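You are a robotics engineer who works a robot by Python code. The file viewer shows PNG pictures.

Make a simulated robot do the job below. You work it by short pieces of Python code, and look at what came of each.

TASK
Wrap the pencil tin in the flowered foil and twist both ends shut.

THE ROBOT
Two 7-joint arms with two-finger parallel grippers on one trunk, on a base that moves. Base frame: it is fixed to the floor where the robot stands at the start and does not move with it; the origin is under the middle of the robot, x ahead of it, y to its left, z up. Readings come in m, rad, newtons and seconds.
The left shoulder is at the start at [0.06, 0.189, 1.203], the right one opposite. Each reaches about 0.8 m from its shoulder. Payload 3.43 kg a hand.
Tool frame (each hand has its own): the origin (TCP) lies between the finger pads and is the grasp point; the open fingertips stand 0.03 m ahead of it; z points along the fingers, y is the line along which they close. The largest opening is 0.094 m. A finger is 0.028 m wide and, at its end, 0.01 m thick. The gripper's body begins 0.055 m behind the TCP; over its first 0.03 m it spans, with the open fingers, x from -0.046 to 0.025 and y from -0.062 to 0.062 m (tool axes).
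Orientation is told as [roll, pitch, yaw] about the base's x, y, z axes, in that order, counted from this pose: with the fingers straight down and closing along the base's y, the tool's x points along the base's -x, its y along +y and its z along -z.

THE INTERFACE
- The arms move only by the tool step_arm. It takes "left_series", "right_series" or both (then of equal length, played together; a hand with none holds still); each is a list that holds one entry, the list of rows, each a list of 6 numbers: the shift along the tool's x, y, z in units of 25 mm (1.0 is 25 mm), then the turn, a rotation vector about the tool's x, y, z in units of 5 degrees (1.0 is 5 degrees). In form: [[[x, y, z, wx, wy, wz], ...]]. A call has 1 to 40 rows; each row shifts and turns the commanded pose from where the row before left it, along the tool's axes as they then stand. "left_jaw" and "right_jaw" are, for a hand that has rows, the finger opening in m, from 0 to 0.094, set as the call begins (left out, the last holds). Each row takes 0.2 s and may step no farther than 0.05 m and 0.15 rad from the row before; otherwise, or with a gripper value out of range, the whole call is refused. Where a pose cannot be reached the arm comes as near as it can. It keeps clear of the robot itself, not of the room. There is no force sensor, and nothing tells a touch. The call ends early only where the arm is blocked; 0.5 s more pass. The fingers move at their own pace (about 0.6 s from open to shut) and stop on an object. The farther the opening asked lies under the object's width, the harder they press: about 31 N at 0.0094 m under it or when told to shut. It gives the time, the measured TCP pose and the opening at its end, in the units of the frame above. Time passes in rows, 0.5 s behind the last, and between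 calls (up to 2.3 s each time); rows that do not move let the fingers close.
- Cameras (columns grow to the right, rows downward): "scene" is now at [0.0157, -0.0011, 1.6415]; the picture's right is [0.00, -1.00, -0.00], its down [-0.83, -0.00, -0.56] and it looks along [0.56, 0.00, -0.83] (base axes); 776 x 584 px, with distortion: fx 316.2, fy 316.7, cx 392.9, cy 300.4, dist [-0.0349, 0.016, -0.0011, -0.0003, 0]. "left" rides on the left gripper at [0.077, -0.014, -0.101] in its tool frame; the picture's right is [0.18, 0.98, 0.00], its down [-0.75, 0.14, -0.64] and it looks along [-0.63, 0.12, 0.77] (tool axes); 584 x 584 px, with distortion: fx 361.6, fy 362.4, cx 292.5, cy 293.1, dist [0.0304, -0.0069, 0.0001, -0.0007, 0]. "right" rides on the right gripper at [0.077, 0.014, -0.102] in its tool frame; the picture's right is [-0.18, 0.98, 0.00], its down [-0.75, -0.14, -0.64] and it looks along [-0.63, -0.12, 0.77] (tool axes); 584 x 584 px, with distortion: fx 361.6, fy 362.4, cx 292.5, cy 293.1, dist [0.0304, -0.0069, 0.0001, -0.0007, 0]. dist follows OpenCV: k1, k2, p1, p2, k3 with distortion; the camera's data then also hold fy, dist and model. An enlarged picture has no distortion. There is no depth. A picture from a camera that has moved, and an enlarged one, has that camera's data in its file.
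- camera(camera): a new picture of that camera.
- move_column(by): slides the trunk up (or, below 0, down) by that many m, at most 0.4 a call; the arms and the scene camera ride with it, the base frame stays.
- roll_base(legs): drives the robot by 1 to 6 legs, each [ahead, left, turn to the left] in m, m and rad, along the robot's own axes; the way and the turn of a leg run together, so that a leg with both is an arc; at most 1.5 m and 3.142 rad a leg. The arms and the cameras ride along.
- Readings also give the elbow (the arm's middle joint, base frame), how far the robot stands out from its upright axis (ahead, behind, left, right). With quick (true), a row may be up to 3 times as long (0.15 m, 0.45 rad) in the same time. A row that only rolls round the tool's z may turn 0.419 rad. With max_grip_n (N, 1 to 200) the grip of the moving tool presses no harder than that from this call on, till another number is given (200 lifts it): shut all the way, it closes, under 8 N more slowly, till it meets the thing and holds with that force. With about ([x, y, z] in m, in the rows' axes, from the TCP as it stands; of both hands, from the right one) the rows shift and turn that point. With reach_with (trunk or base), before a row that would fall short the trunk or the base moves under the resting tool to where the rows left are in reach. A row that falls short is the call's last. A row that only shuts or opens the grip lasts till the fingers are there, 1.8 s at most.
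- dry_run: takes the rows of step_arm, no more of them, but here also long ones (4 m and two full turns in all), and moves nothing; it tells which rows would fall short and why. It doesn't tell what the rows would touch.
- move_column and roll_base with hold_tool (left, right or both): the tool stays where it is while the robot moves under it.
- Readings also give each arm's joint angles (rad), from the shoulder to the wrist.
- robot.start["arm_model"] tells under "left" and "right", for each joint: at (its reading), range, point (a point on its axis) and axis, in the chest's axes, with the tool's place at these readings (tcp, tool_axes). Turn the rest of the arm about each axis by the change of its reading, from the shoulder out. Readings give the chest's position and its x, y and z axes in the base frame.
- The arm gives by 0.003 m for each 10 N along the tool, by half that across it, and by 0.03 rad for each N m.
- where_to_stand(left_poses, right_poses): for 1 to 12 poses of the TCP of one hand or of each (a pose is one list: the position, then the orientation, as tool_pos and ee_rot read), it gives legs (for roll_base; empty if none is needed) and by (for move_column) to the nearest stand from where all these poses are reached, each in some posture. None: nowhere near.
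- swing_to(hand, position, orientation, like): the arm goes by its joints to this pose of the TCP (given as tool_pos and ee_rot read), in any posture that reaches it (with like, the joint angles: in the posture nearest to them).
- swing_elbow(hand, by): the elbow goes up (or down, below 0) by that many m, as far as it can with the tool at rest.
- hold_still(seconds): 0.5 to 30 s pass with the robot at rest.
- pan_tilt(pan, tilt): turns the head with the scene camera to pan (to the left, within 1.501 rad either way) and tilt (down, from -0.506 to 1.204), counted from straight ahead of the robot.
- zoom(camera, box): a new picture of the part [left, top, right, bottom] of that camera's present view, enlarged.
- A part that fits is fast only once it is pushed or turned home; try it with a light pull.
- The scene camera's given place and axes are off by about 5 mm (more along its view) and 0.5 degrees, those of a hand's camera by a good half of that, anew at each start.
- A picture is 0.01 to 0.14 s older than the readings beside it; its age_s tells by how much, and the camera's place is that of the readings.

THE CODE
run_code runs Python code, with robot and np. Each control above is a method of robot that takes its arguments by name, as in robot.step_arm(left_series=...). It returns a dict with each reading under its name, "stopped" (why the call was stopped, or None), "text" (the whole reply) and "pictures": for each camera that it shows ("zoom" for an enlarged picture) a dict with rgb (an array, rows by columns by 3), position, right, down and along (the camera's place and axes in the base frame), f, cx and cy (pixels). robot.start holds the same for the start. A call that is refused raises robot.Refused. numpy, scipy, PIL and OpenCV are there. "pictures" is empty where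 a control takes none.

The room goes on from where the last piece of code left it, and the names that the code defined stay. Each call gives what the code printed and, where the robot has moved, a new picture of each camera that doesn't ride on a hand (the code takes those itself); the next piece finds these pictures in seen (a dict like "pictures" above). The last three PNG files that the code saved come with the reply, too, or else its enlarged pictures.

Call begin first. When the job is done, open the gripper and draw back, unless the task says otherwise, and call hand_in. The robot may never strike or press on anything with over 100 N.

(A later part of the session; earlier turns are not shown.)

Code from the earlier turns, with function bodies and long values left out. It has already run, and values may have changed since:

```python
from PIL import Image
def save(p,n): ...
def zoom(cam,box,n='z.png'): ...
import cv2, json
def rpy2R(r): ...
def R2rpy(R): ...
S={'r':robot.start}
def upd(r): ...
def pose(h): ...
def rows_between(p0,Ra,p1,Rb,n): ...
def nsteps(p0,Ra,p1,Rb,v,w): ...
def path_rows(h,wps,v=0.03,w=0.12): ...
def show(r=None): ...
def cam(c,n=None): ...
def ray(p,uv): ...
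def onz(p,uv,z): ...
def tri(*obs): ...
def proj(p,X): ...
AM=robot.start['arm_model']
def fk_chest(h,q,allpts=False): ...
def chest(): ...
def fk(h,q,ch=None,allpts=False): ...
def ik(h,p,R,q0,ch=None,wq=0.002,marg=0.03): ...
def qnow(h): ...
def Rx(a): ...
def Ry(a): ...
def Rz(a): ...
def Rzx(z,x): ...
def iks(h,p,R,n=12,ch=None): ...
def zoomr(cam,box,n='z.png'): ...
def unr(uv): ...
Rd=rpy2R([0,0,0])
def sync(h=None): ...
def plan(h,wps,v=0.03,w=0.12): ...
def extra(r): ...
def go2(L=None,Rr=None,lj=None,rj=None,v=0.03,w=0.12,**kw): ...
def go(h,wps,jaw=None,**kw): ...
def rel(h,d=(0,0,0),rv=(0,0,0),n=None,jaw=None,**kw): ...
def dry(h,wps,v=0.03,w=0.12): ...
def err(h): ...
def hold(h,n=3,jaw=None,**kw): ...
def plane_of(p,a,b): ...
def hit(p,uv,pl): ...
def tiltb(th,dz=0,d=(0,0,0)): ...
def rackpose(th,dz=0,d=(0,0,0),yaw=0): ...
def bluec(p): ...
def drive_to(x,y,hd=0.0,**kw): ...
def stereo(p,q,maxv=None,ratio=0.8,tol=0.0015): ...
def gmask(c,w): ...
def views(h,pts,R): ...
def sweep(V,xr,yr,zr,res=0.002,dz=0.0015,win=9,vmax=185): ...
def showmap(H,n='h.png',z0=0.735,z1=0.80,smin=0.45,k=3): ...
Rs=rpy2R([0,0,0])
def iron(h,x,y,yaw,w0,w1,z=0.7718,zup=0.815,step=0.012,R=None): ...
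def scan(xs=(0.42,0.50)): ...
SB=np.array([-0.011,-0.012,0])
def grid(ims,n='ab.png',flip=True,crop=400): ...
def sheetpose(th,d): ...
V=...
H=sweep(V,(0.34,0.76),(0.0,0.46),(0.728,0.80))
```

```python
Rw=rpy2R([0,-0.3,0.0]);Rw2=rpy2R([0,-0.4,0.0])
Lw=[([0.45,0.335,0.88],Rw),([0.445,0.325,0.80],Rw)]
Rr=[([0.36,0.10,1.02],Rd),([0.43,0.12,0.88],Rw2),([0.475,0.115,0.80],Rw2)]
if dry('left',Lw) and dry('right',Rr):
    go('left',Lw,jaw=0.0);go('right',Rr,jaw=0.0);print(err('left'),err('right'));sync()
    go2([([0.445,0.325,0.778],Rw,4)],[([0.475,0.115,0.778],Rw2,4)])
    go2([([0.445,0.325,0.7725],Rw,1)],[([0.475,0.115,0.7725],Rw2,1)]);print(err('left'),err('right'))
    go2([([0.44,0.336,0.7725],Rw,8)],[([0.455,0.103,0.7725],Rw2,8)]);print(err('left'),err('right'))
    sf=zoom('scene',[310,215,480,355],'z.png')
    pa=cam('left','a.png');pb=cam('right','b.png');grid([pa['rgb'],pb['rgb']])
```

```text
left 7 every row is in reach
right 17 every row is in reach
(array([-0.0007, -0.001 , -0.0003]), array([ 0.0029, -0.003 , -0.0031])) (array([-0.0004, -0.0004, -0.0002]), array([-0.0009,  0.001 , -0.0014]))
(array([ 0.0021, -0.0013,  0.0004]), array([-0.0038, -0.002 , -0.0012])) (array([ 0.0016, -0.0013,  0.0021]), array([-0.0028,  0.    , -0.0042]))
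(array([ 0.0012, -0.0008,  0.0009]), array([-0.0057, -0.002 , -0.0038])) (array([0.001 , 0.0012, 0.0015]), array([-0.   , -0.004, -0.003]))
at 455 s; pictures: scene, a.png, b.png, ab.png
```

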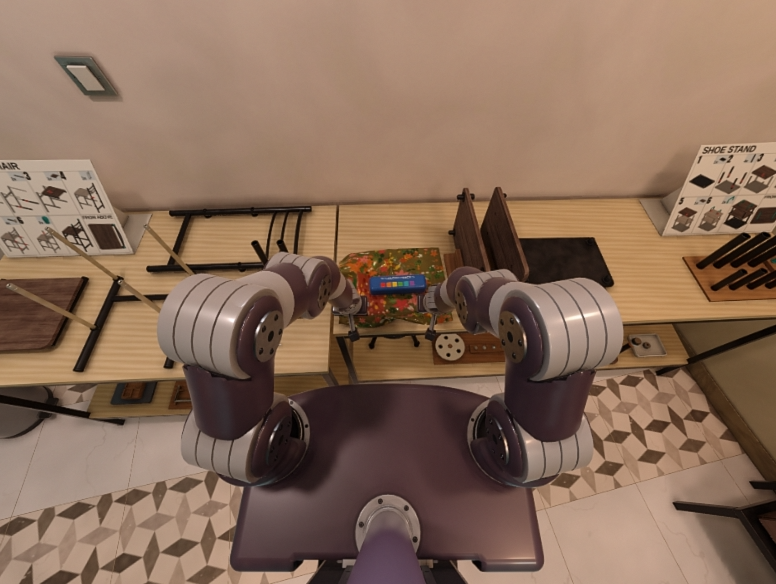

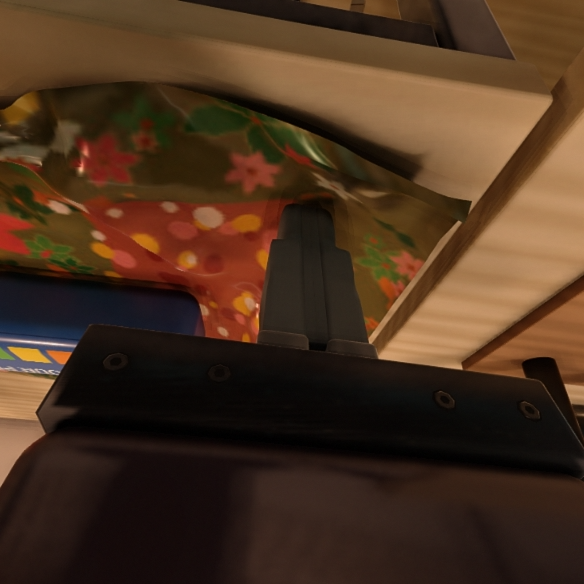

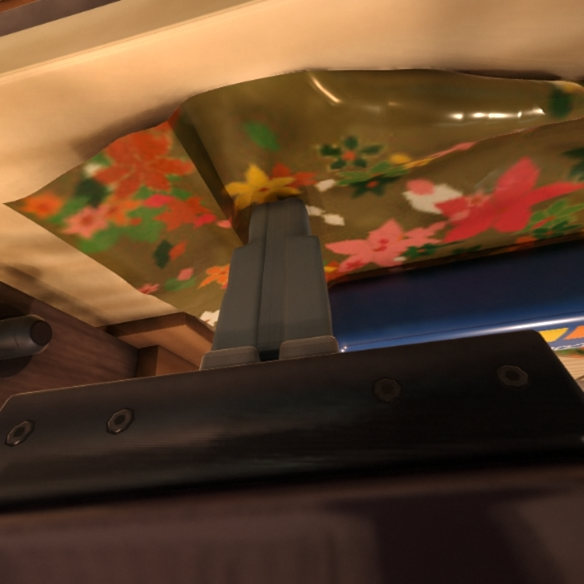

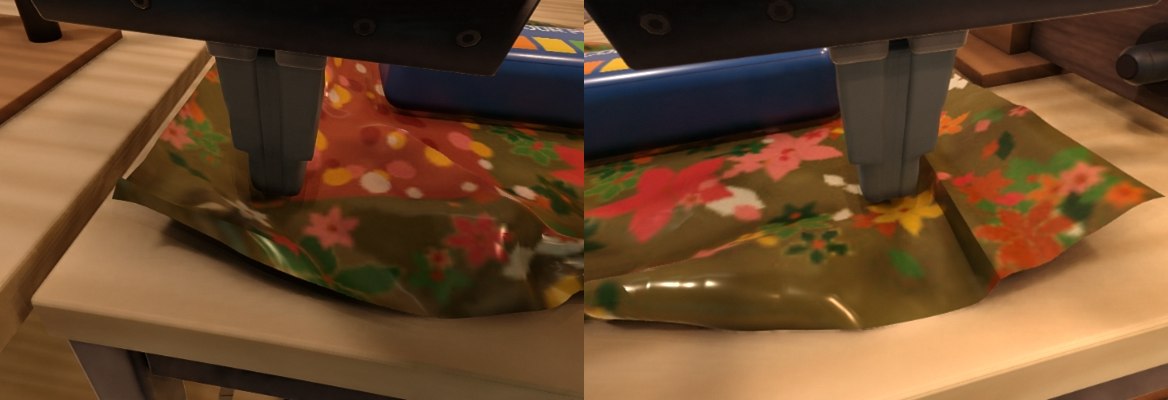

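```python
go2([([0.425,0.338,0.7725],Rw,6),([0.398,0.337,0.7725],Rw,6)],[([0.435,0.098,0.7725],Rw2,6),([0.407,0.097,0.7725],Rw2,6)]);print(err('left'),err('right'))
pa=cam('left','a.png');pb=cam('right','b.png')
go2([([0.39,0.337,0.84],Rw)],[([0.40,0.097,0.84],Rw2)])
pc=cam('left','a.png');pd=cam('right','b.png')
grid([pa['rgb'],pb['rgb'],pc['rgb'],pd['rgb']])
go2([([0.33,0.42,0.95],Rw)],[([0.33,0.04,0.95],Rw2)])
sf=zoom('scene',[310,225,480,365],'z.png')
```

```text
(array([ 0.0028, -0.0019,  0.0014]), array([-0.0029,  0.001 , -0.0029])) (array([ 0.0022, -0.0005,  0.0014]), array([-0.   , -0.004, -0.003]))
!! None ['right hand out of reach, approached as far as the arm can: row 4 (row 4: joint 2, 5 at its end (1 is at the shoulder); short by 0.01 m and 0.017 rad)']
at 460 s; pictures: scene, b.png, ab.png, z.png
```

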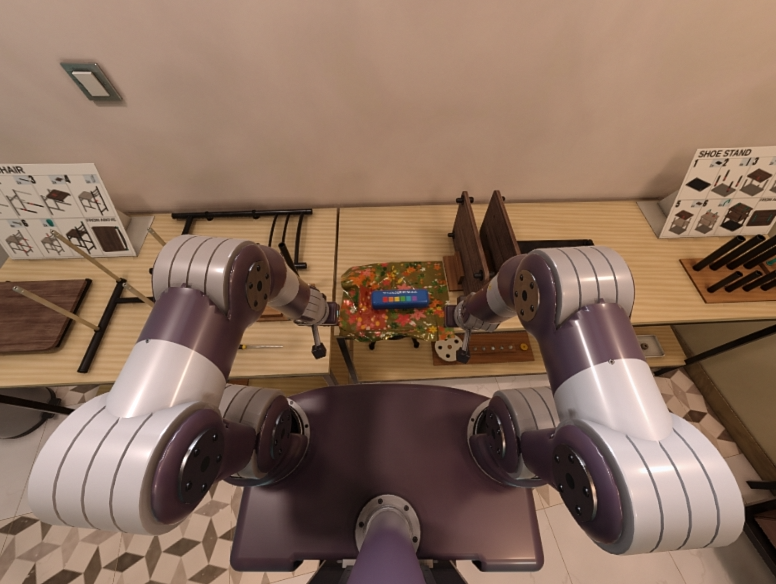

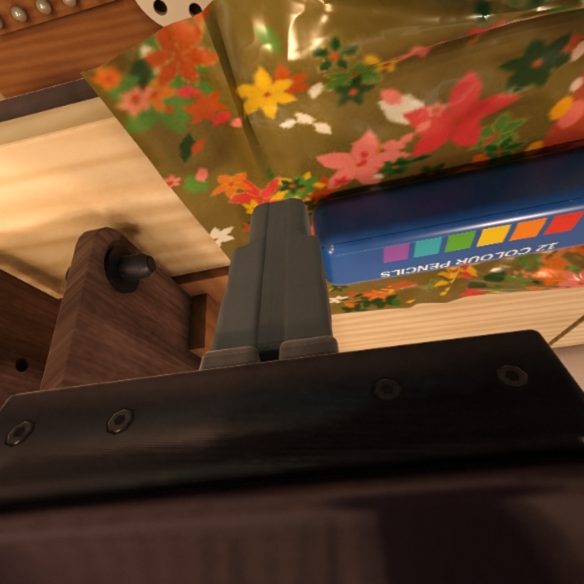

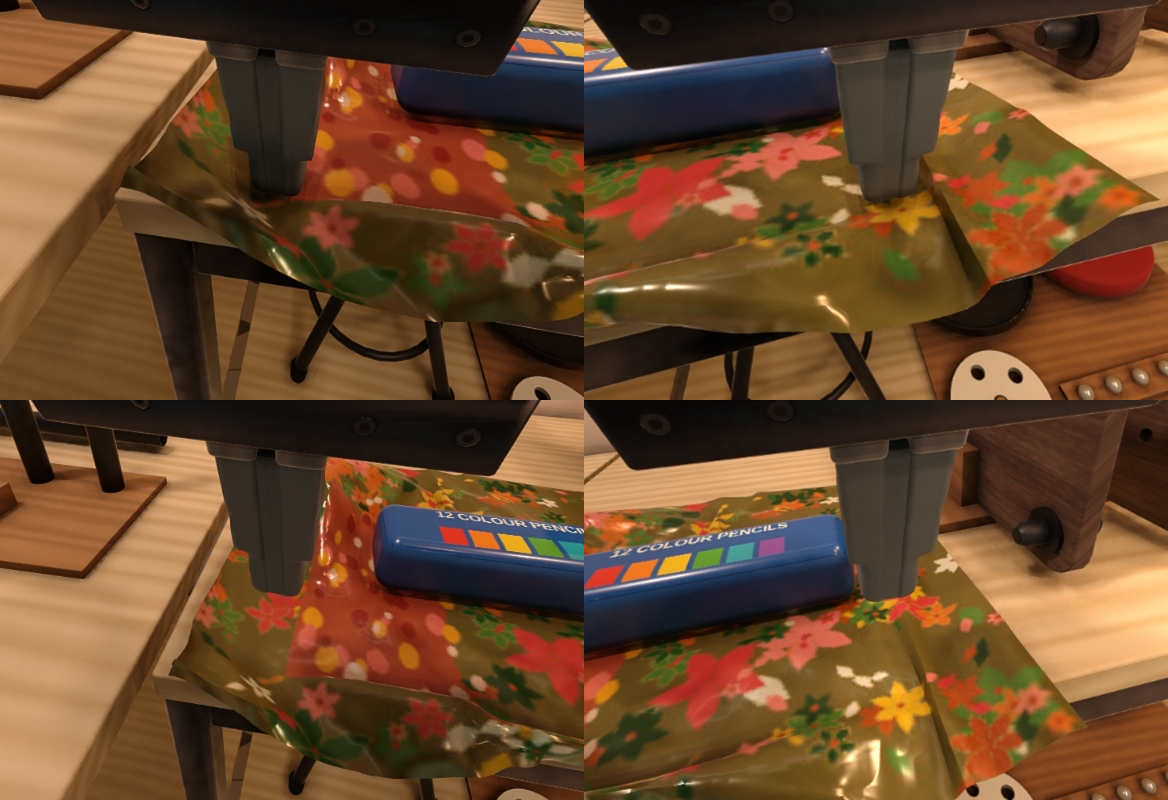

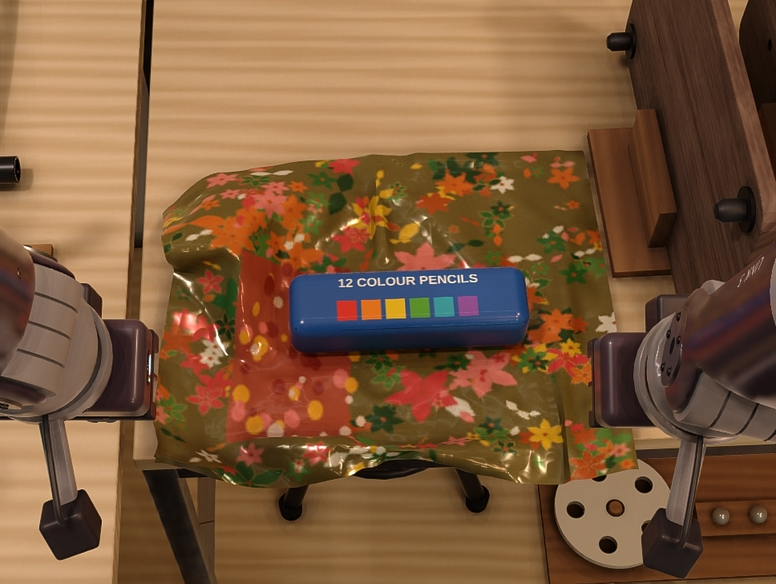

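```python
show()
a=onz(sf,(347,311),0.786)+SB;b=onz(sf,(468,306),0.786)+SB
ty=np.arctan2(*(b-a)[[1,0]]);tc=(a+b)/2+Rz(ty)@np.array([0,0.0135,0]);print(tc,ty)
print('edges',[np.round(onz(sf,uv,0.744)+SB,3) for uv in [(280,487),(400,465),(500,484),(636,468),(157,457),(420,154),(584,151)]])
def swing(h,p,R,like=None):
    kw=dict(hand=h,position=[float(x) for x in p],orientation=[float(x) for x in R2rpy(R)])
    if like is not None: kw['like']=[float(x) for x in like]
    r=upd(robot.swing_to(**kw));print(extra(r),r['stopped']);sync(h);return r
q,e,er=ik('right',np.array([0.36,0.0,1.05]),Rd,[0.1,0.2,0.5,1.9,0,0.5,-0.1]);print(q,e)
swing('right',[0.36,0.0,1.05],Rd,q)
q,e,er=ik('left',np.array([0.40,0.38,1.02]),Rd,[0.1,0.2,0.5,1.9,0,0.5,-0.1]);print(q,e)
swing('left',[0.40,0.38,1.02],Rd,q);show()
```

```text
t 460.5 stopped None
  left [0.3504, 0.3917, 0.9136] [-0.006, -0.303, -0.002] w 0.0003 q [-0.099, -0.258, 1.59, 1.508, -1.662, 0.024, 1.759]
  right [0.3492, 0.0539, 0.9202] [-0.005, -0.395, 0.001] w 0.0 q [-0.082, -0.335, 1.623, 1.576, -2.85, 0.12, 2.922]
[0.494  0.1933 0.786 ] -1.5296400453856882
edges [array([0.356, 0.286, 0.744]), array([0.373, 0.199, 0.744]), array([0.357, 0.127, 0.744]), array([0.369, 0.027, 0.744]), array([0.38 , 0.377, 0.744]), array([0.654, 0.179, 0.744]), array([0.656, 0.041, 0.744])]
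[ 0.1292  0.1276  0.4902  1.9702  0.0014  0.5546 -0.1377] 2.1505802496971776e-06
[] None
[-0.1021  0.3112  0.5185  1.8285 -0.001   0.4838  0.1099] 5.354782273299323e-06
[] None
t 466.6 stopped None
  left [0.4004, 0.3795, 1.0196] [-0.001, 0.003, 0.002] w 0.0003 q [-0.101, 0.204, 0.771, 1.653, 0.0, 0.517, 0.11]
  right [0.359, -0.0004, 1.0487] [0.002, 0.001, -0.002] w 0.0 q [0.122, -0.035, 0.876, 1.744, 0.0, 0.557, -0.127]
at 467 s; pictures: scene
```

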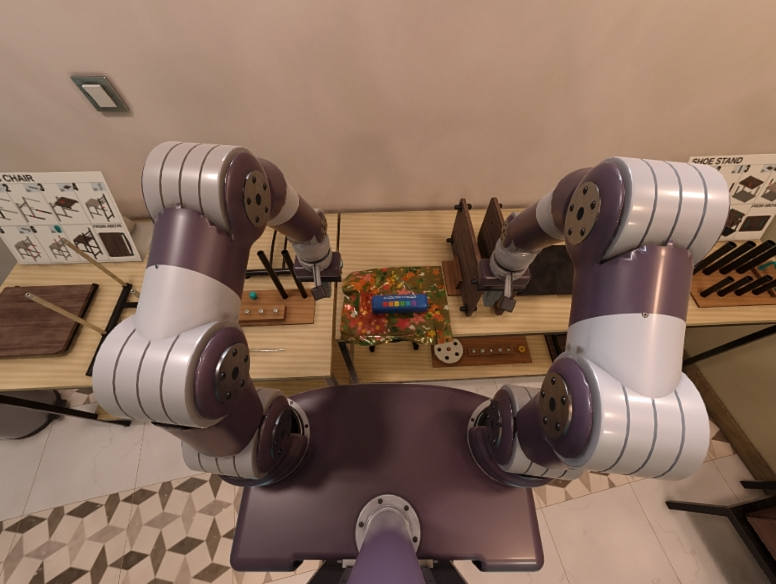

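```python
Rm=rpy2R([0,0,ty])
go('left',[([0.47,0.26,0.95],Rm),([tc[0],tc[1],0.85],Rm)],jaw=0.085);print(err('left'))
pa=cam('left','a.png')
im=pa['rgb'].astype(int)
def sq(p,col,z=0.786):
    im=p['rgb'].astype(float);r,g,b=im[...,0],im[...,1],im[...,2]
    blue=((b>r+15)&(b>45)).astype(np.uint8);blue=cv2.morphologyEx(blue,cv2.MORPH_OPEN,np.ones((3,3)))
    n,l,st,_=cv2.connectedComponentsWithStats(blue);k=1+np.argmax(st[1:,4])
    hull=np.zeros_like(blue);cv2.fillConvexPoly(hull,cv2.convexHull(cv2.findNonZero((l==k).astype(np.uint8))),1)
    m={'red':(r>2.6*g)&(r>110),'green':(g>r*1.1)&(g>b*1.8)}[col]&(hull>0)
    n,l,st,c=cv2.connectedComponentsWithStats(m.astype(np.uint8));k=1+np.argmax(st[1:,4]);return onz(p,c[k],z)
a=sq(pa,'red');b=sq(pa,'green');print(a,b)
ty2=np.arctan2(*(b-a)[[1,0]]);tc2=a+Rz(ty2)@np.array([0.046,0.0135,0]);print(tc2,ty2)
```

```text
(array([ 0.0002, -0.0006,  0.0007]), array([ 0.004 ,  0.0002, -0.0024]))
[0.4855 0.2409 0.786 ] [0.4894 0.1888 0.786 ]
[0.5024 0.196  0.786 ] -1.4948714134490204
at 471 s; pictures: scene, a.png
```

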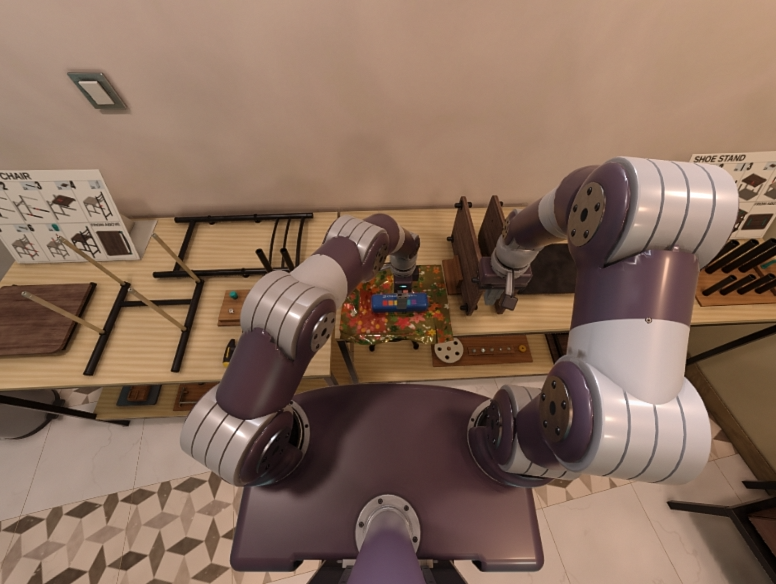

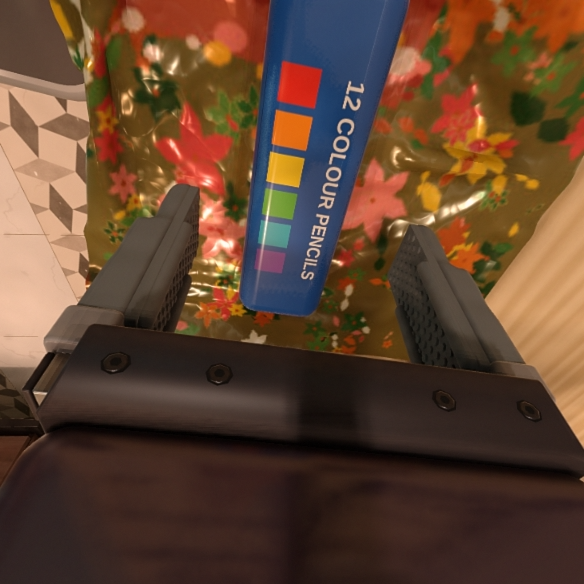

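```python
print('far edge',onz(pa,(540,215),0.745),onz(pa,(487,300),0.745),'front',onz(pa,(88,170),0.745),onz(pa,(75,50),0.745))
Rm=rpy2R([0,0,-1.51])
r=go('left',[([0.4995,0.195,0.82],Rm),([0.4995,0.195,0.783],Rm)],v=0.012)
if not r['bad']:
    hold('left',7,0.0,max_grip_n=15);print(S['r']['left_gripper_width'],err('left'))
    Rm=rpy2R([0,0,-1.535])
    go('left',[([0.4995,0.195,0.80],Rm,3),([0.487,0.217,0.80],Rm,4),([0.487,0.217,0.784],Rm,4)]);print(err('left'))
    hold('left',4,0.08,max_grip_n=200)
    go('left',[([0.487,0.217,0.87],Rm)],v=0.02)
    pa=cam('left','a.png')
    go('left',[([0.40,0.40,1.0],Rm)])
sf=zoom('scene',[310,225,480,365],'z.png')
```

```text
far edge [0.6519 0.1971 0.745 ] [0.6592 0.1268 0.745 ] front [0.3796 0.1644 0.745 ] [0.3815 0.2234 0.745 ]
0.0546 (array([-0.0005,  0.0023,  0.0029]), array([ 0.0001, -0.002 , -0.005 ]))
(array([ 0.0004, -0.0003,  0.0022]), array([ 0.0031, -0.0039,  0.001 ]))
at 484 s; pictures: scene, a.png, z.png
```

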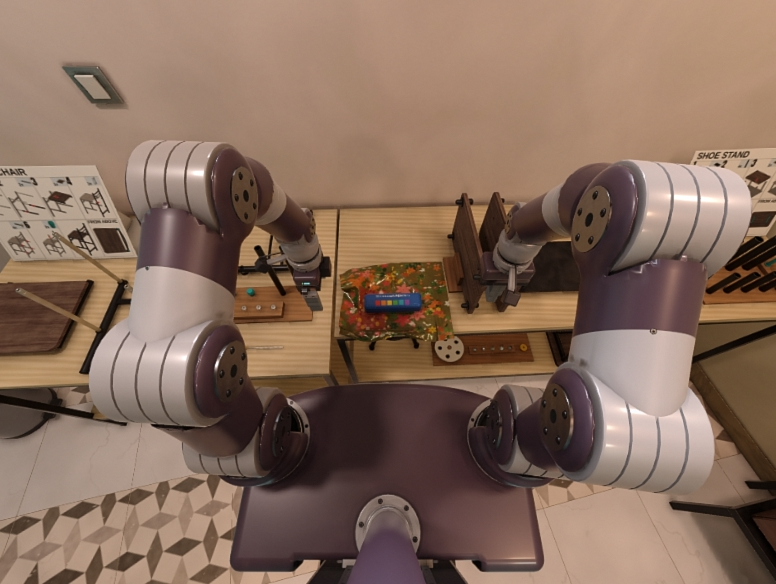

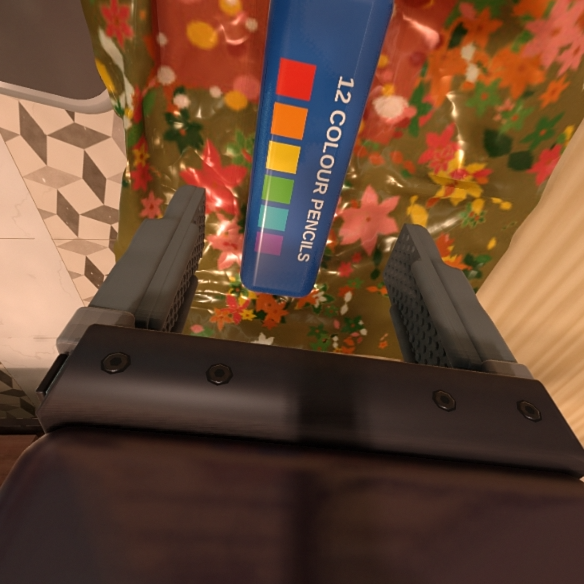

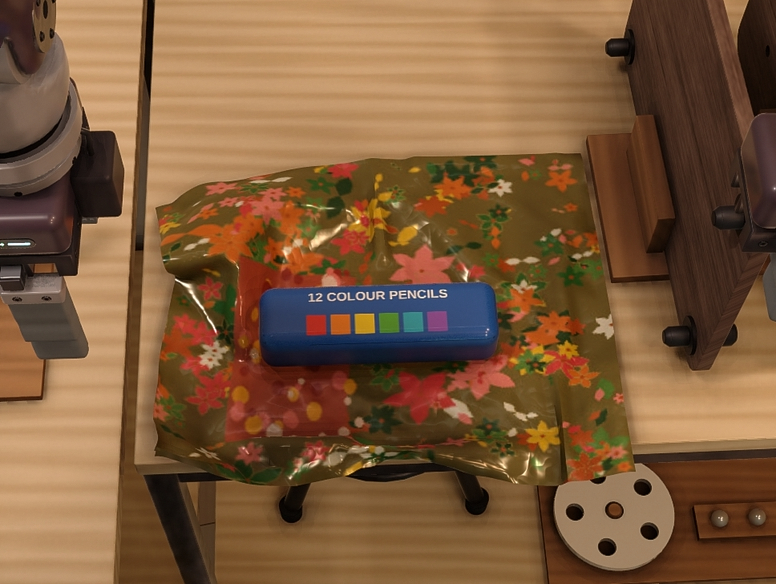

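```python
def shoulder(h):
    c,C=chest();return c+C@np.array(AM[h]['point'][1])
def Rfold(h,tip,a,lo=0.07,hi=0.20):
    s=shoulder(h);psi=np.arctan2(tip[1]-s[1],tip[0]-s[0]);zy=np.cos(a)*np.sin(psi)
    sg=-1 if h=='left' else 1
    zy=sg*np.clip(sg*zy,lo,hi);k=np.sqrt(1-zy*zy)
    return Rzx([np.cos(a)*k,zy,-np.sin(a)*k],[0,1,0])
def fpose(h,tip,a,**kw):
    R=Rfold(h,tip,a,**kw);return (np.array(tip)-0.03*R[:,2],R)
def foldpath(xf,l0,phis1,phis2,gain=0.003,amax=90):
    out=[]
    for ph in phis1:
        t=np.radians(ph);out.append((xf+l0*np.cos(t),0.741+l0*np.sin(t),np.radians(np.clip(180-ph,25,amax))))
    for ph in phis2:
        t=np.radians(ph);l=l0-0.045+gain*(1+(90-ph)/90);out.append((xf+l*np.cos(t),0.786+l*np.sin(t),np.radians(min(amax,180-ph))))
    return out
FP=foldpath(0.4595,0.08,[176,165,150,135,120,105,90],[65,40,15])
go2(L=[([0.40,0.36,1.05],Rz(-np.pi/2)@Rd)],Rr=[([0.38,0.08,1.08],Rz(-np.pi/2)@Rd)])
drive_to(-0.05,0.217)
r=upd(robot.move_column(by=0.15));sync();show()
YL,YR=0.305,0.125
for x,z,a in FP[::-1]:
    r=go2([fpose('left',[x,YL,z+0.15],a)],[fpose('right',[x,YR,z+0.15],a)],w=0.09)
    print(np.round([x,z,np.degrees(a)],3),qnow('left'),qnow('right'),S['r']['chest position'][2])
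    if r['bad']:break
```

```text
[] [-0.0491, 0.2146, 0.001]
t 491.2 stopped None
  left [0.3536, 0.3511, 1.1991] [0.003, 0.004, -1.561] w 0.0803 q [-0.159, 0.105, 0.702, 1.691, -0.007, 0.639, -1.401]
  right [0.3366, 0.0711, 1.2297] [0.001, -0.005, -1.56] w 0.0 q [-0.134, -0.049, 0.759, 1.703, -0.007, 0.726, 1.7]
[ 0.499  0.796 90.   ] [-0.175  1.143  0.499  0.846  0.113  0.641 -1.492] [-0.164  1.131  0.548  0.794  0.112  0.661  1.649] 1.3592
[ 0.49   0.811 90.   ] [-0.175  1.063  0.538  0.913  0.117  0.618 -1.496] [-0.168  1.051  0.586  0.855  0.115  0.641  1.648] 1.3592
[ 0.476  0.821 90.   ] [-0.183  0.976  0.586  0.991  0.124  0.578 -1.497] [-0.171  0.96   0.639  0.934  0.122  0.6    1.644] 1.3586
[ 0.46   0.821 90.   ] [-0.188  0.922  0.634  1.052  0.136  0.524 -1.504] [-0.178  0.901  0.688  0.997  0.133  0.548  1.639] 1.3586
[ 0.439  0.818 75.   ] [-0.227  0.681  0.911  1.232  0.222  0.045 -1.578] [-0.218  0.651  0.969  1.19   0.22   0.056  1.562] 1.3586
[ 0.42  0.81 60.  ] [-0.244  0.321  1.682  0.813  0.012 -0.213 -1.377] [-0.234  0.325  1.679  0.813  0.003 -0.215  1.766] 1.357
[ 0.403  0.798 45.   ] [-0.251  0.476  1.681  0.932  0.002 -0.752 -1.395] [-0.244  0.475  1.681  0.932  0.005 -0.745  1.738] 1.357
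[ 0.39   0.781 30.   ] [-0.288  0.728  1.595  0.986  0.051 -1.227 -1.447] [-0.272  0.745  1.571  1.005  0.037 -1.241  1.688] 1.3359
[ 0.382  0.762 25.   ] [-0.318  0.93   1.585  0.831  0.087 -1.353 -1.459] [-0.298  0.937  1.567  0.857  0.072 -1.365  1.676] 1.3359
[ 0.38   0.747 25.   ] [-0.326  1.019  1.557  0.775  0.096 -1.358 -1.456] [-0.304  1.023  1.541  0.801  0.077 -1.368  1.677] 1.3359
at 504 s; pictures: scene
```

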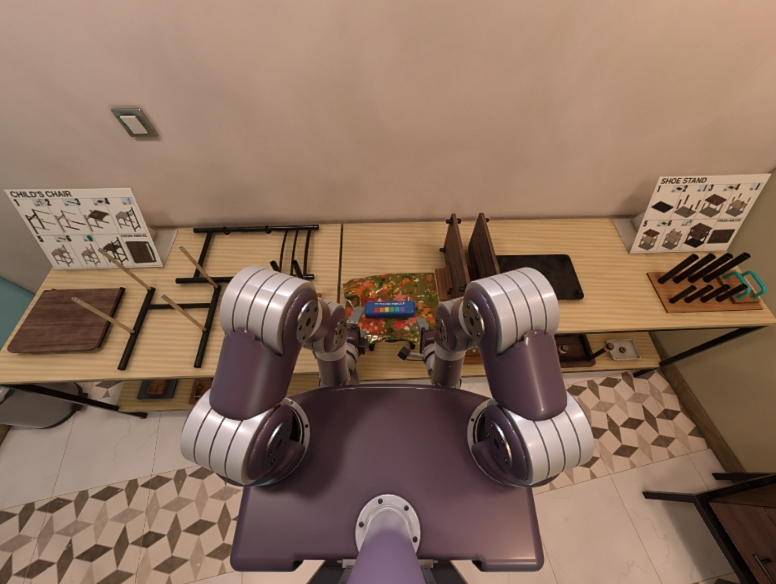

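```python
A0=np.radians(25)
RL0=Rfold('left',[0.38,YL,0.9],A0);RR0=Rfold('right',[0.38,YR,0.9],A0)
def tp_(tip,R): return (np.array(tip)-0.03*R[:,2],R)
r=go2([tp_([0.335,YL+0.008,0.905],RL0)],[tp_([0.335,YR-0.008,0.905],RR0)],lj=0.045,rj=0.045);show()
r=upd(robot.move_column(by=-0.15));sync();show()
pa=cam('left','a.png');pb=cam('right','b.png')
```

```text
t 504.8 stopped None
  left [0.3082, 0.3182, 0.9183] [1.143, -0.085, -1.756] w 0.0454 q [-0.374, 1.059, 1.52, 0.951, 0.136, -1.529, -1.421]
  right [0.3077, 0.1098, 0.9191] [1.139, 0.081, -1.386] w 0.0455 q [-0.347, 1.058, 1.515, 0.967, 0.115, -1.532, 1.709]
t 507.1 stopped None
  left [0.3081, 0.3181, 0.7705] [1.146, -0.085, -1.756] w 0.0454 q [-0.375, 1.108, 1.494, 0.93, 0.14, -1.532, -1.421]
  right [0.3081, 0.1095, 0.7704] [1.141, 0.081, -1.386] w 0.0455 q [-0.349, 1.114, 1.475, 0.955, 0.117, -1.541, 1.709]
at 507 s; pictures: scene, a.png, b.png
```

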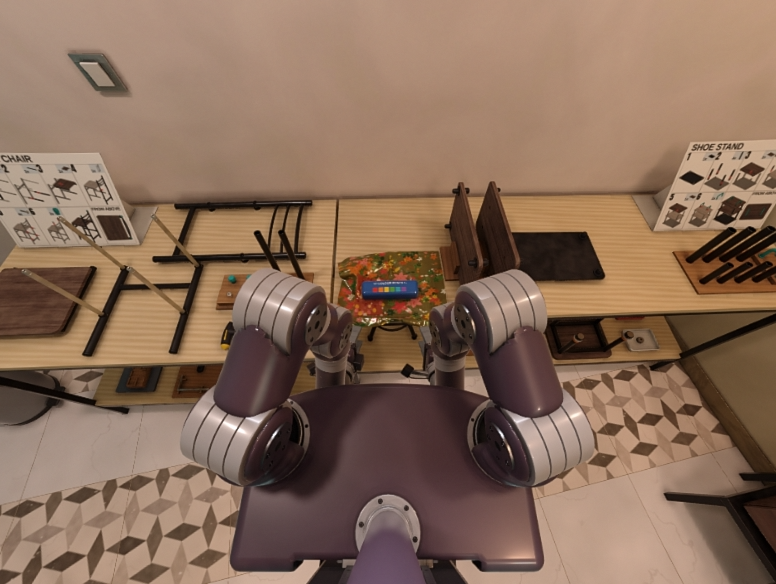

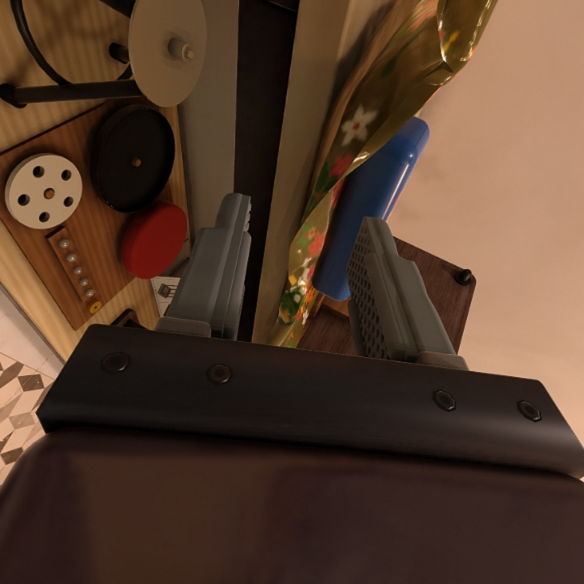

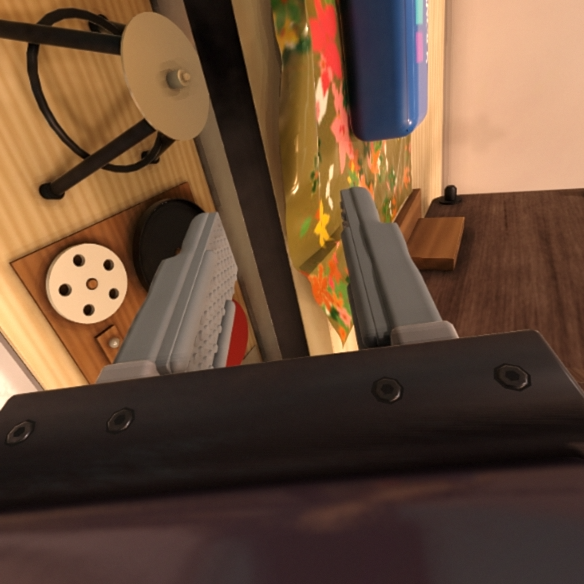

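```python
def upright(p,n=None):
    ang=np.degrees(np.arctan2(p['right'][2],-p['down'][2]))
    k=int(np.round(ang/90))%4
    im=np.ascontiguousarray(np.rot90(p['rgb'],k))
    if n: Image.fromarray(im).save(n)
    return im
def onx(p,uv,x):
    o,d=ray(p,uv);return o+d*(x-o[0])/d[0]
sf=zoom('scene',[320,235,460,345],'z.png')
for uv in [(440,85),(385,140),(335,180),(300,232),(290,260)]: print('L',onx(pa,uv,0.357),onx(pa,uv,0.367))
for uv in [(276,50),(282,130),(285,220),(290,265),(340,345)]: print('R',onx(pb,uv,0.357),onx(pb,uv,0.367))
print('bench',onx(pa,(305,130),0.382),onx(pb,(275,200),0.388))
Image.fromarray(np.hstack([upright(pa),upright(pb)])).save('ab.png')
```

```text
L [0.357  0.3744 0.7853] [0.367  0.3714 0.7847]
L [0.357  0.3526 0.7759] [0.367  0.3479 0.7746]
L [0.357  0.3295 0.7627] [0.367  0.3231 0.7605]
L [0.357  0.2951 0.7538] [0.367  0.2861 0.7509]
L [0.357  0.2739 0.7524] [0.367  0.2632 0.7494]
R [0.357 0.181 0.751] [0.367  0.1822 0.7456]
R [0.357  0.1535 0.7476] [0.367  0.1527 0.7419]
R [0.357  0.1141 0.7406] [0.367  0.1107 0.7344]
R [0.357  0.0899 0.7384] [0.367  0.0848 0.7321]
R [0.357  0.0421 0.7603] [0.367  0.0338 0.7555]
bench [0.382  0.3306 0.7362] [0.388  0.1155 0.7175]
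at 507 s; pictures: z.png, ab.png
```

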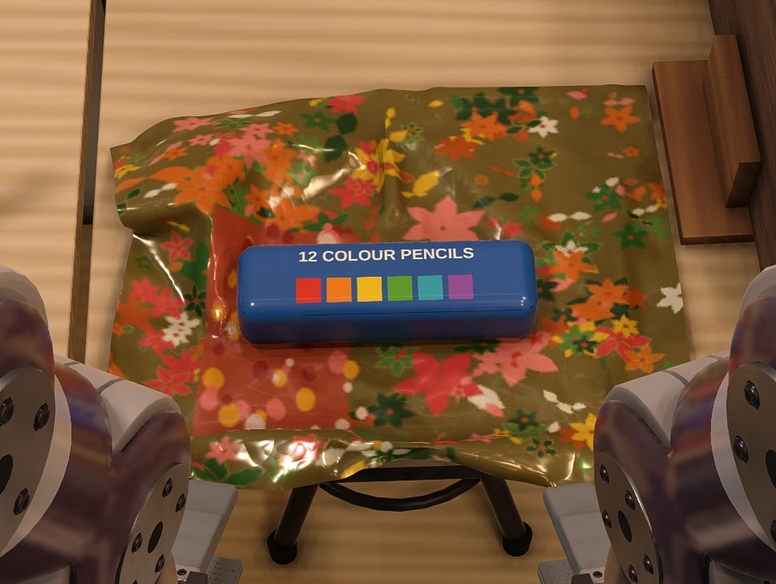

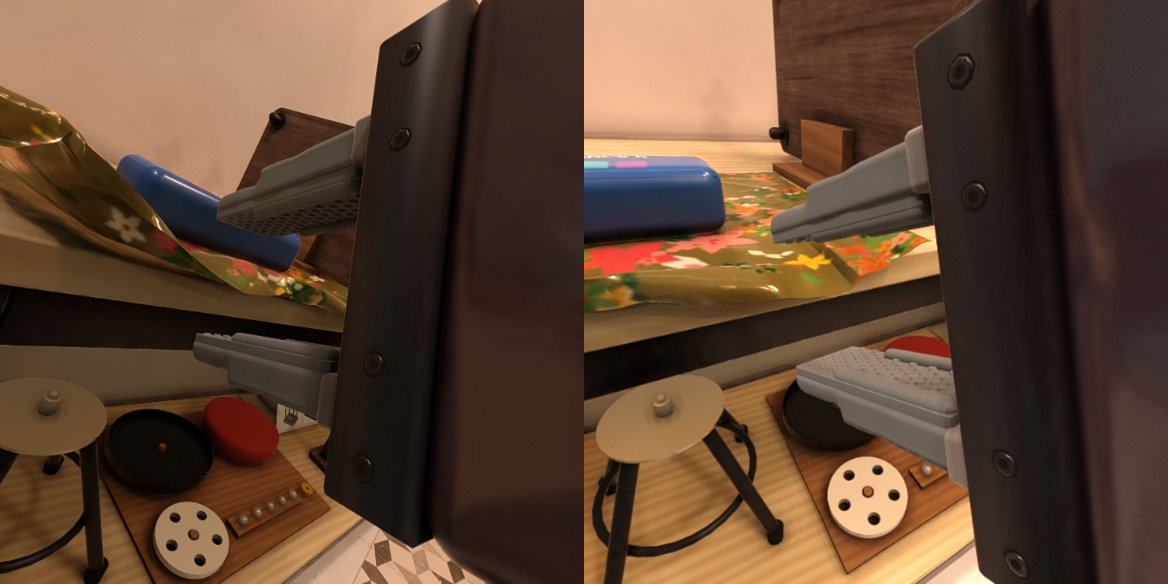

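```python
YL,YR=0.297,0.128
go2([tp_([0.35,YL+0.006,0.757],RL0),tp_([0.384,YL,0.755],RL0)],[tp_([0.35,YR-0.006,0.751],RR0),tp_([0.385,YR,0.749],RR0)],lj=0.04,rj=0.04,v=0.01);print(err('left'),err('right'))
def both(n='ab.png'):
    global pa,pb
    pa=robot.camera(camera='left')['pictures']['left'];pb=robot.camera(camera='right')['pictures']['right']
    Image.fromarray(np.hstack([upright(pa),upright(pb)])).save(n)
both()
```

```text
(array([ 0.0003,  0.0003, -0.002 ]), array([-0.0007, -0.0017, -0.0021])) (array([ 0.0013, -0.001 , -0.0023]), array([0.0039, 0.003 , 0.0011]))
at 509 s; pictures: scene, ab.png
```

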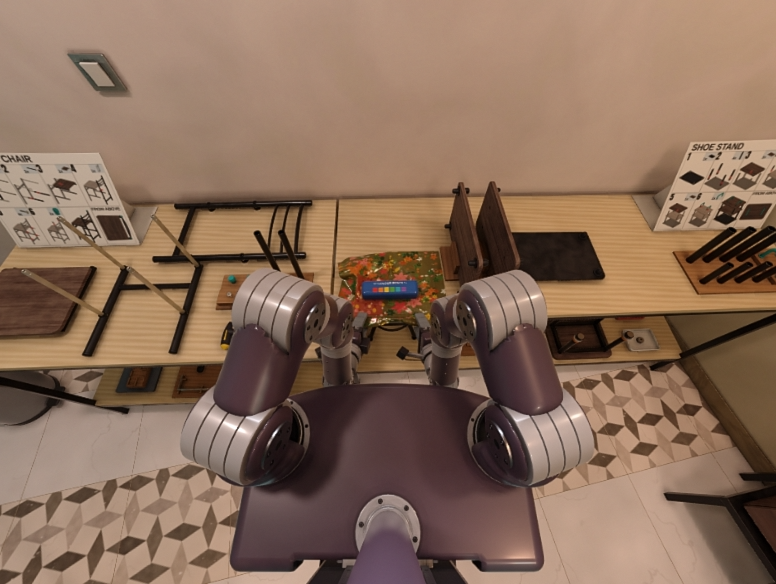

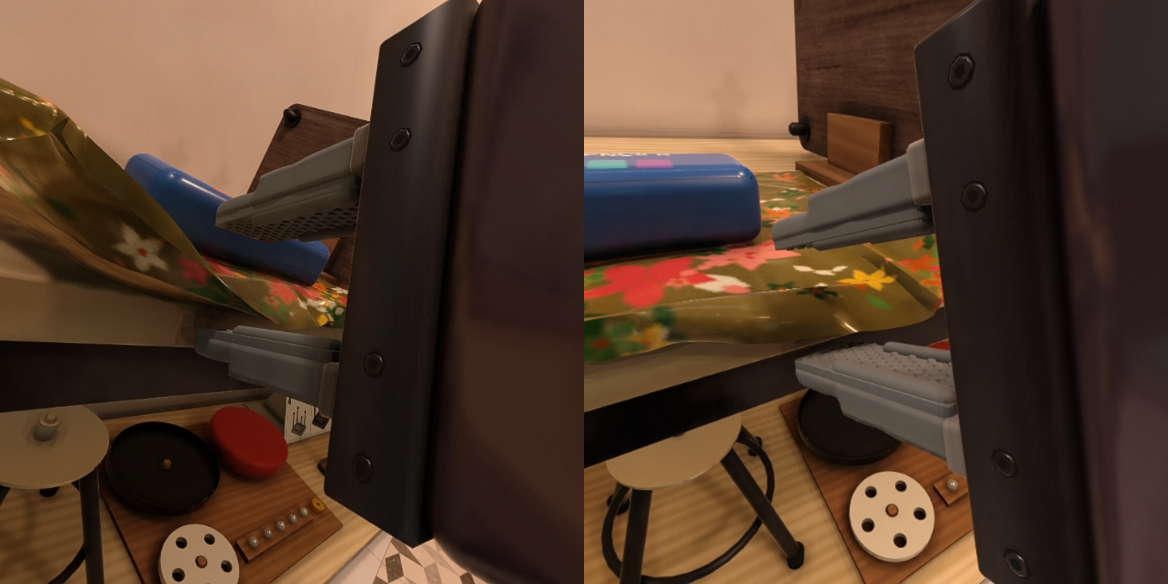

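```python
go2([(None,None,7)],[(None,None,7)],lj=0.0,rj=0.0,max_grip_n=8);show()
both('a.png')
go2([tp_([0.384,YL+0.002,0.768],RL0)+(4,)],[tp_([0.385,YR-0.002,0.765],RR0)+(4,)]);print(err('left'),err('right'))
both('b.png')
sf=zoom('scene',[320,235,460,345],'z.png')
```

```text
t 512.6 stopped None
  left [0.3574, 0.3032, 0.7657] [1.139, -0.086, -1.754] w 0.0056 q [-0.354, 1.119, 1.388, 0.89, 0.12, -1.395, -1.445]
  right [0.3585, 0.1214, 0.7594] [1.144, 0.089, -1.386] w 0.0016 q [-0.309, 1.164, 1.36, 0.881, 0.077, -1.41, 1.689]
(array([-0.0005, -0.0008, -0.0014]), array([-0.0008,  0.0034, -0.0025])) (array([ 0.0002, -0.0005, -0.0028]), array([ 0.006 , -0.0027,  0.0045]))
at 515 s; pictures: scene, a.png, b.png, z.png
```

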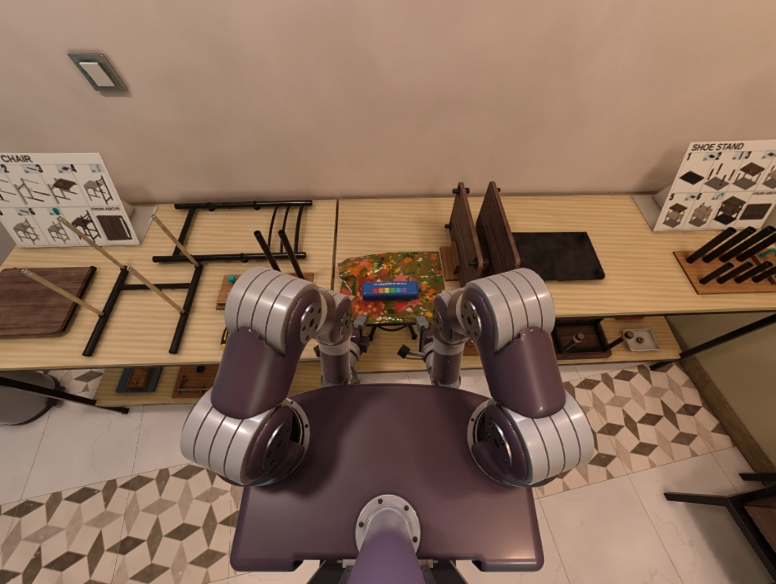

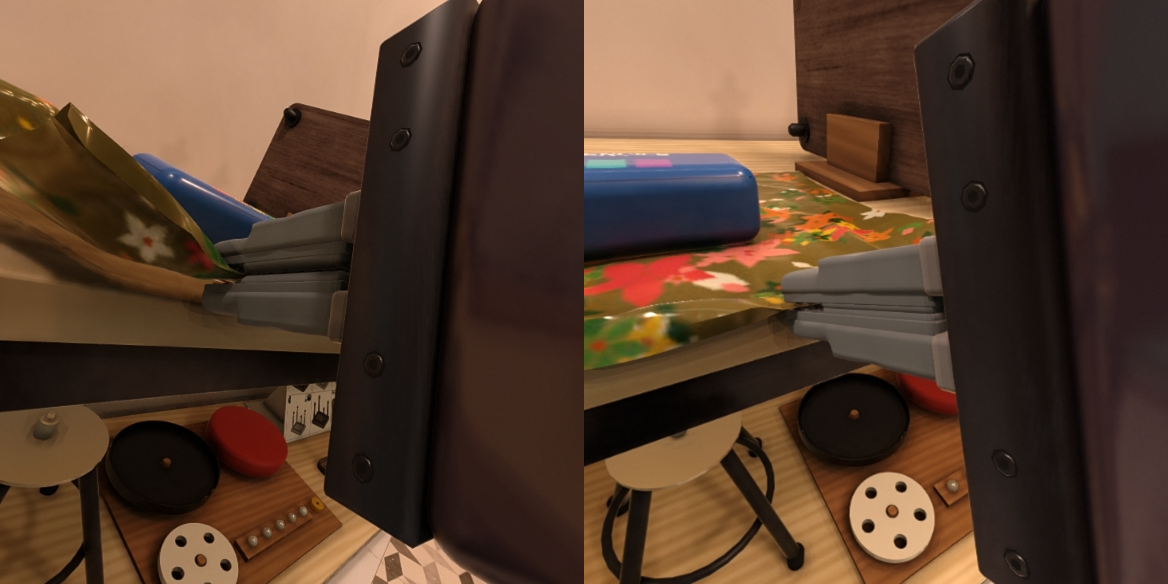

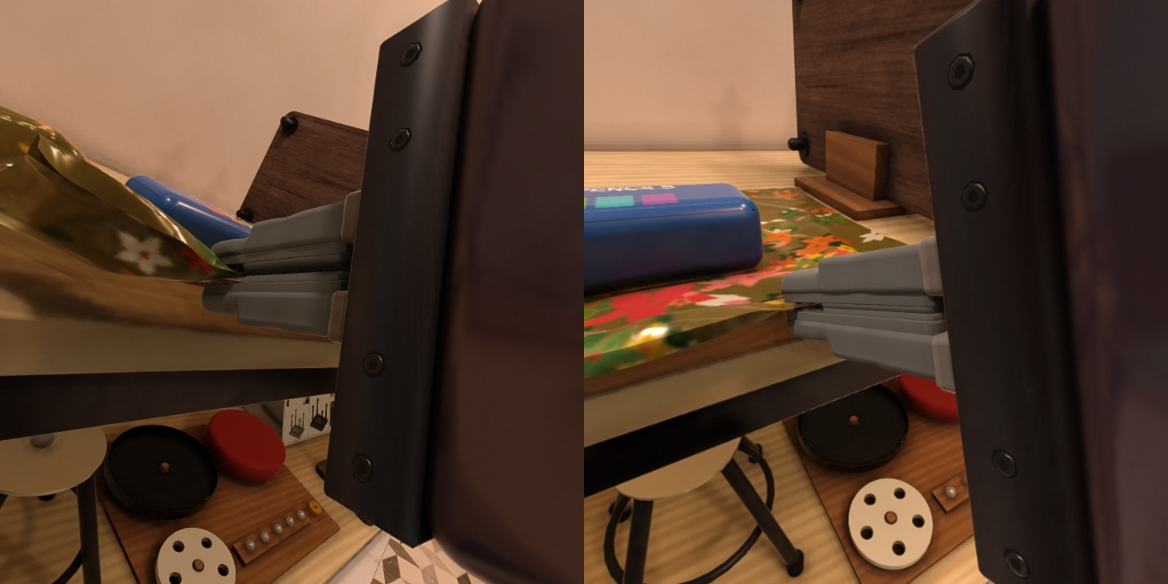

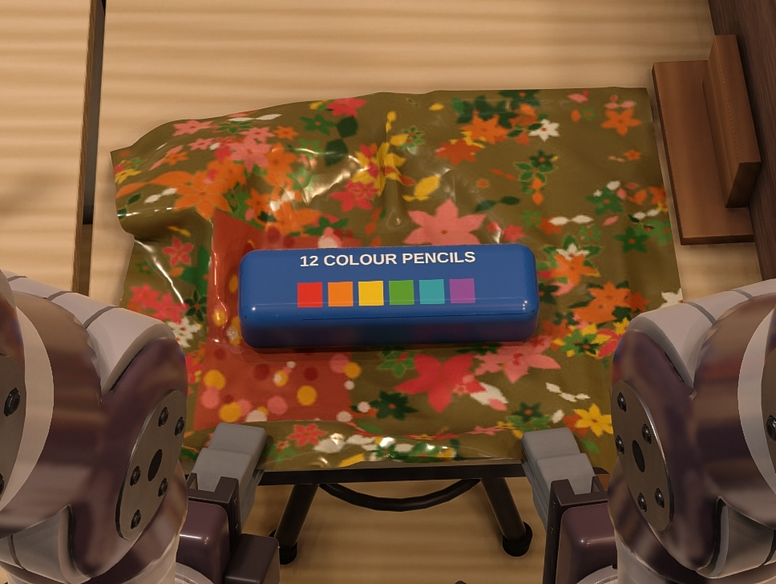

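```python
YL,YR=0.299,0.126
FP=foldpath(0.458,0.079,[150,135,120,105,90],[65,40,15])
def foldto(i0,i1,dy=0.0):
    for x,z,a in FP[i0:i1]:
        r=go2([fpose('left',[x,YL+dy,z],a)+(4,)],[fpose('right',[x+0.004,YR-dy,z],a)+(4,)])
        print(np.round([x,z,np.degrees(a)],3),qnow('left')[4:],qnow('right')[4:],err('left')[0],err('right')[0],S['r']['left_gripper_width'],S['r']['right_gripper_width'])
        if r['bad']:break
foldto(0,3)
both('b.png')
sf=zoom('scene',[320,235,460,345],'z.png')
```

```text
[ 0.39  0.78 30.  ] [ 0.075 -1.292 -1.435] [ 0.044 -1.302  1.703] [-0.001  -0.0002 -0.0021] [-0.0008 -0.0006 -0.0028] 0.0055 0.0016
[ 0.402  0.797 45.   ] [ 0.009 -0.904 -1.386] [ 0.012 -0.915  1.744] [ 0.      0.0001 -0.0026] [ 0.0003  0.0001 -0.0008] 0.0049 0.0016
[ 0.419  0.809 60.   ] [ 0.    -0.438 -1.354] [ 0.    -0.447  1.778] [ 0.0007  0.0006 -0.0013] [ 0.0005 -0.0005 -0.0016] 0.0015 0.0016
at 521 s; pictures: scene, b.png, z.png
```

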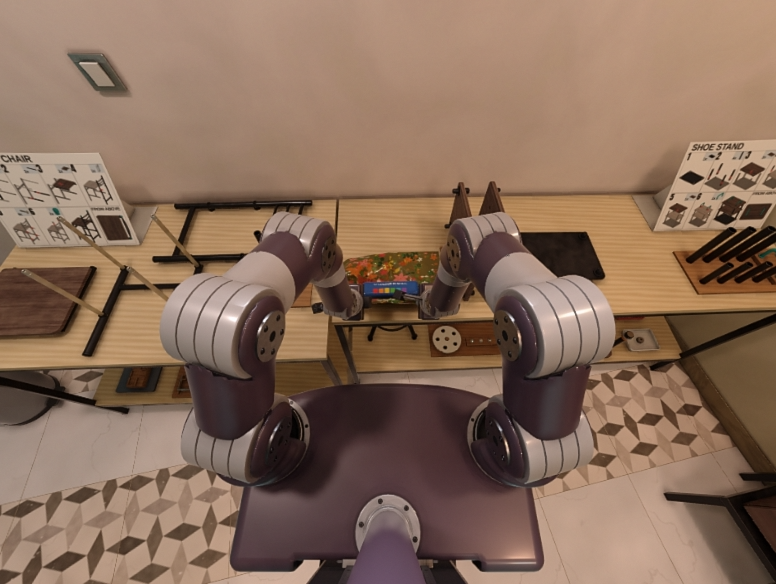

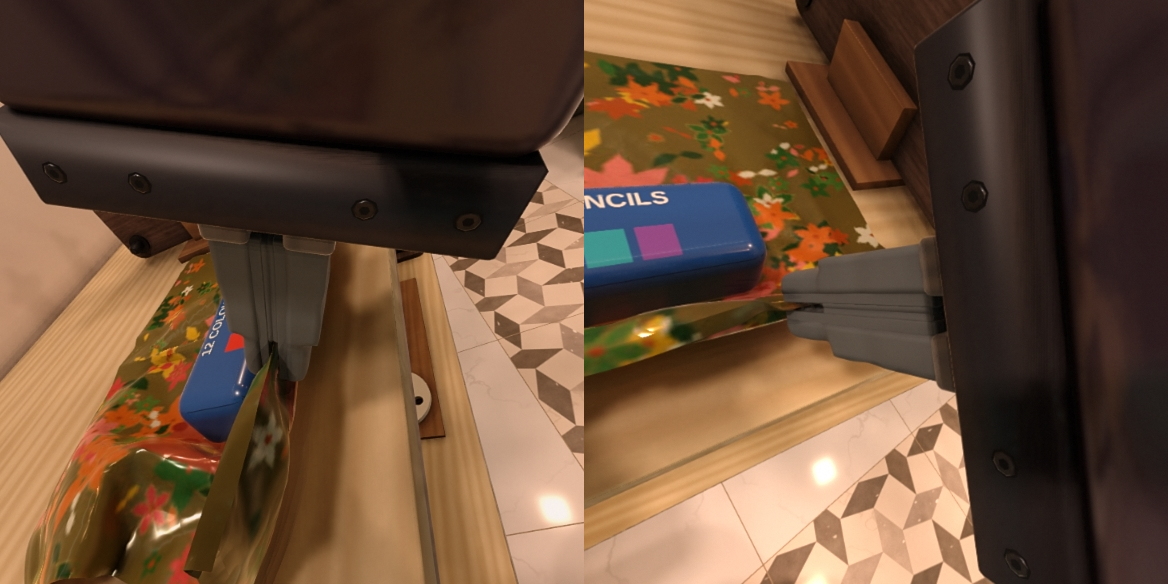

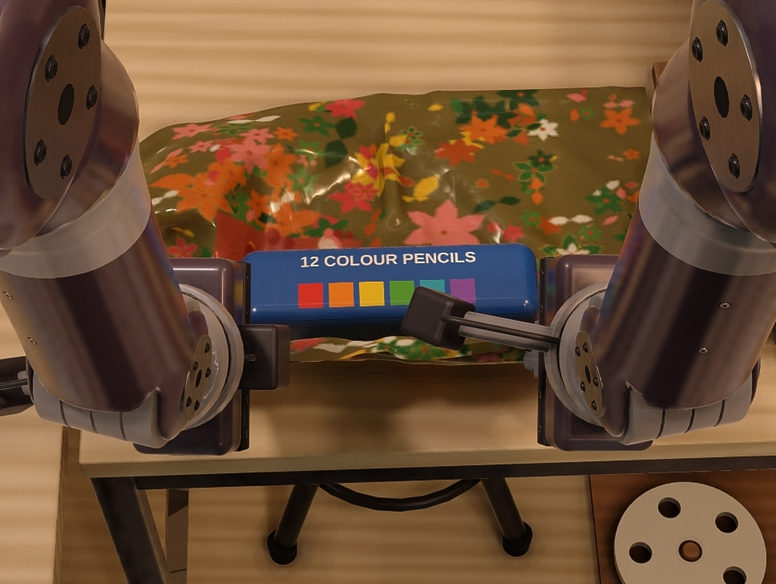

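```python
foldto(3,6)
both('a.png')
foldto(6,8)
both('b.png')
sf=zoom('scene',[320,235,460,345],'z.png')
```

```text
[ 0.438  0.817 75.   ] [-0.213 -0.054 -1.131] [-0.276 -0.045  2.061] [ 0.0012 -0.0007 -0.0028] [-0.     -0.0016 -0.0016] 0.0015 0.0016
!! None ["right hand out of reach, approached as far as the arm can: row 1 (row 1: the arm can't take that pose from this posture; short by 0.005 m and 0.035 rad)"]
[ 0.458  0.82  90.   ] [-0.461 -0.031 -0.881] [-0.384 -0.056  2.161] [0. 0. 0.] [0. 0. 0.] 0.0015 0.0016
!! None ["left hand out of reach, approached as far as the arm can: row 1 (row 1: the arm can't take that pose from this posture; short by 0.012 m and 0.052 rad)", "right hand out of reach, approached as far as the arm can: row 1 (row 1: the arm can't take that pose from this posture; short by 0.006 m and 0.035 rad)"]
[ 0.488  0.811 90.   ] [-0.756 -0.037 -0.593] [-0.592 -0.042  2.365] [0. 0. 0.] [0. 0. 0.] 0.0015 0.0016
at 527 s; pictures: scene, a.png, b.png, z.png
```

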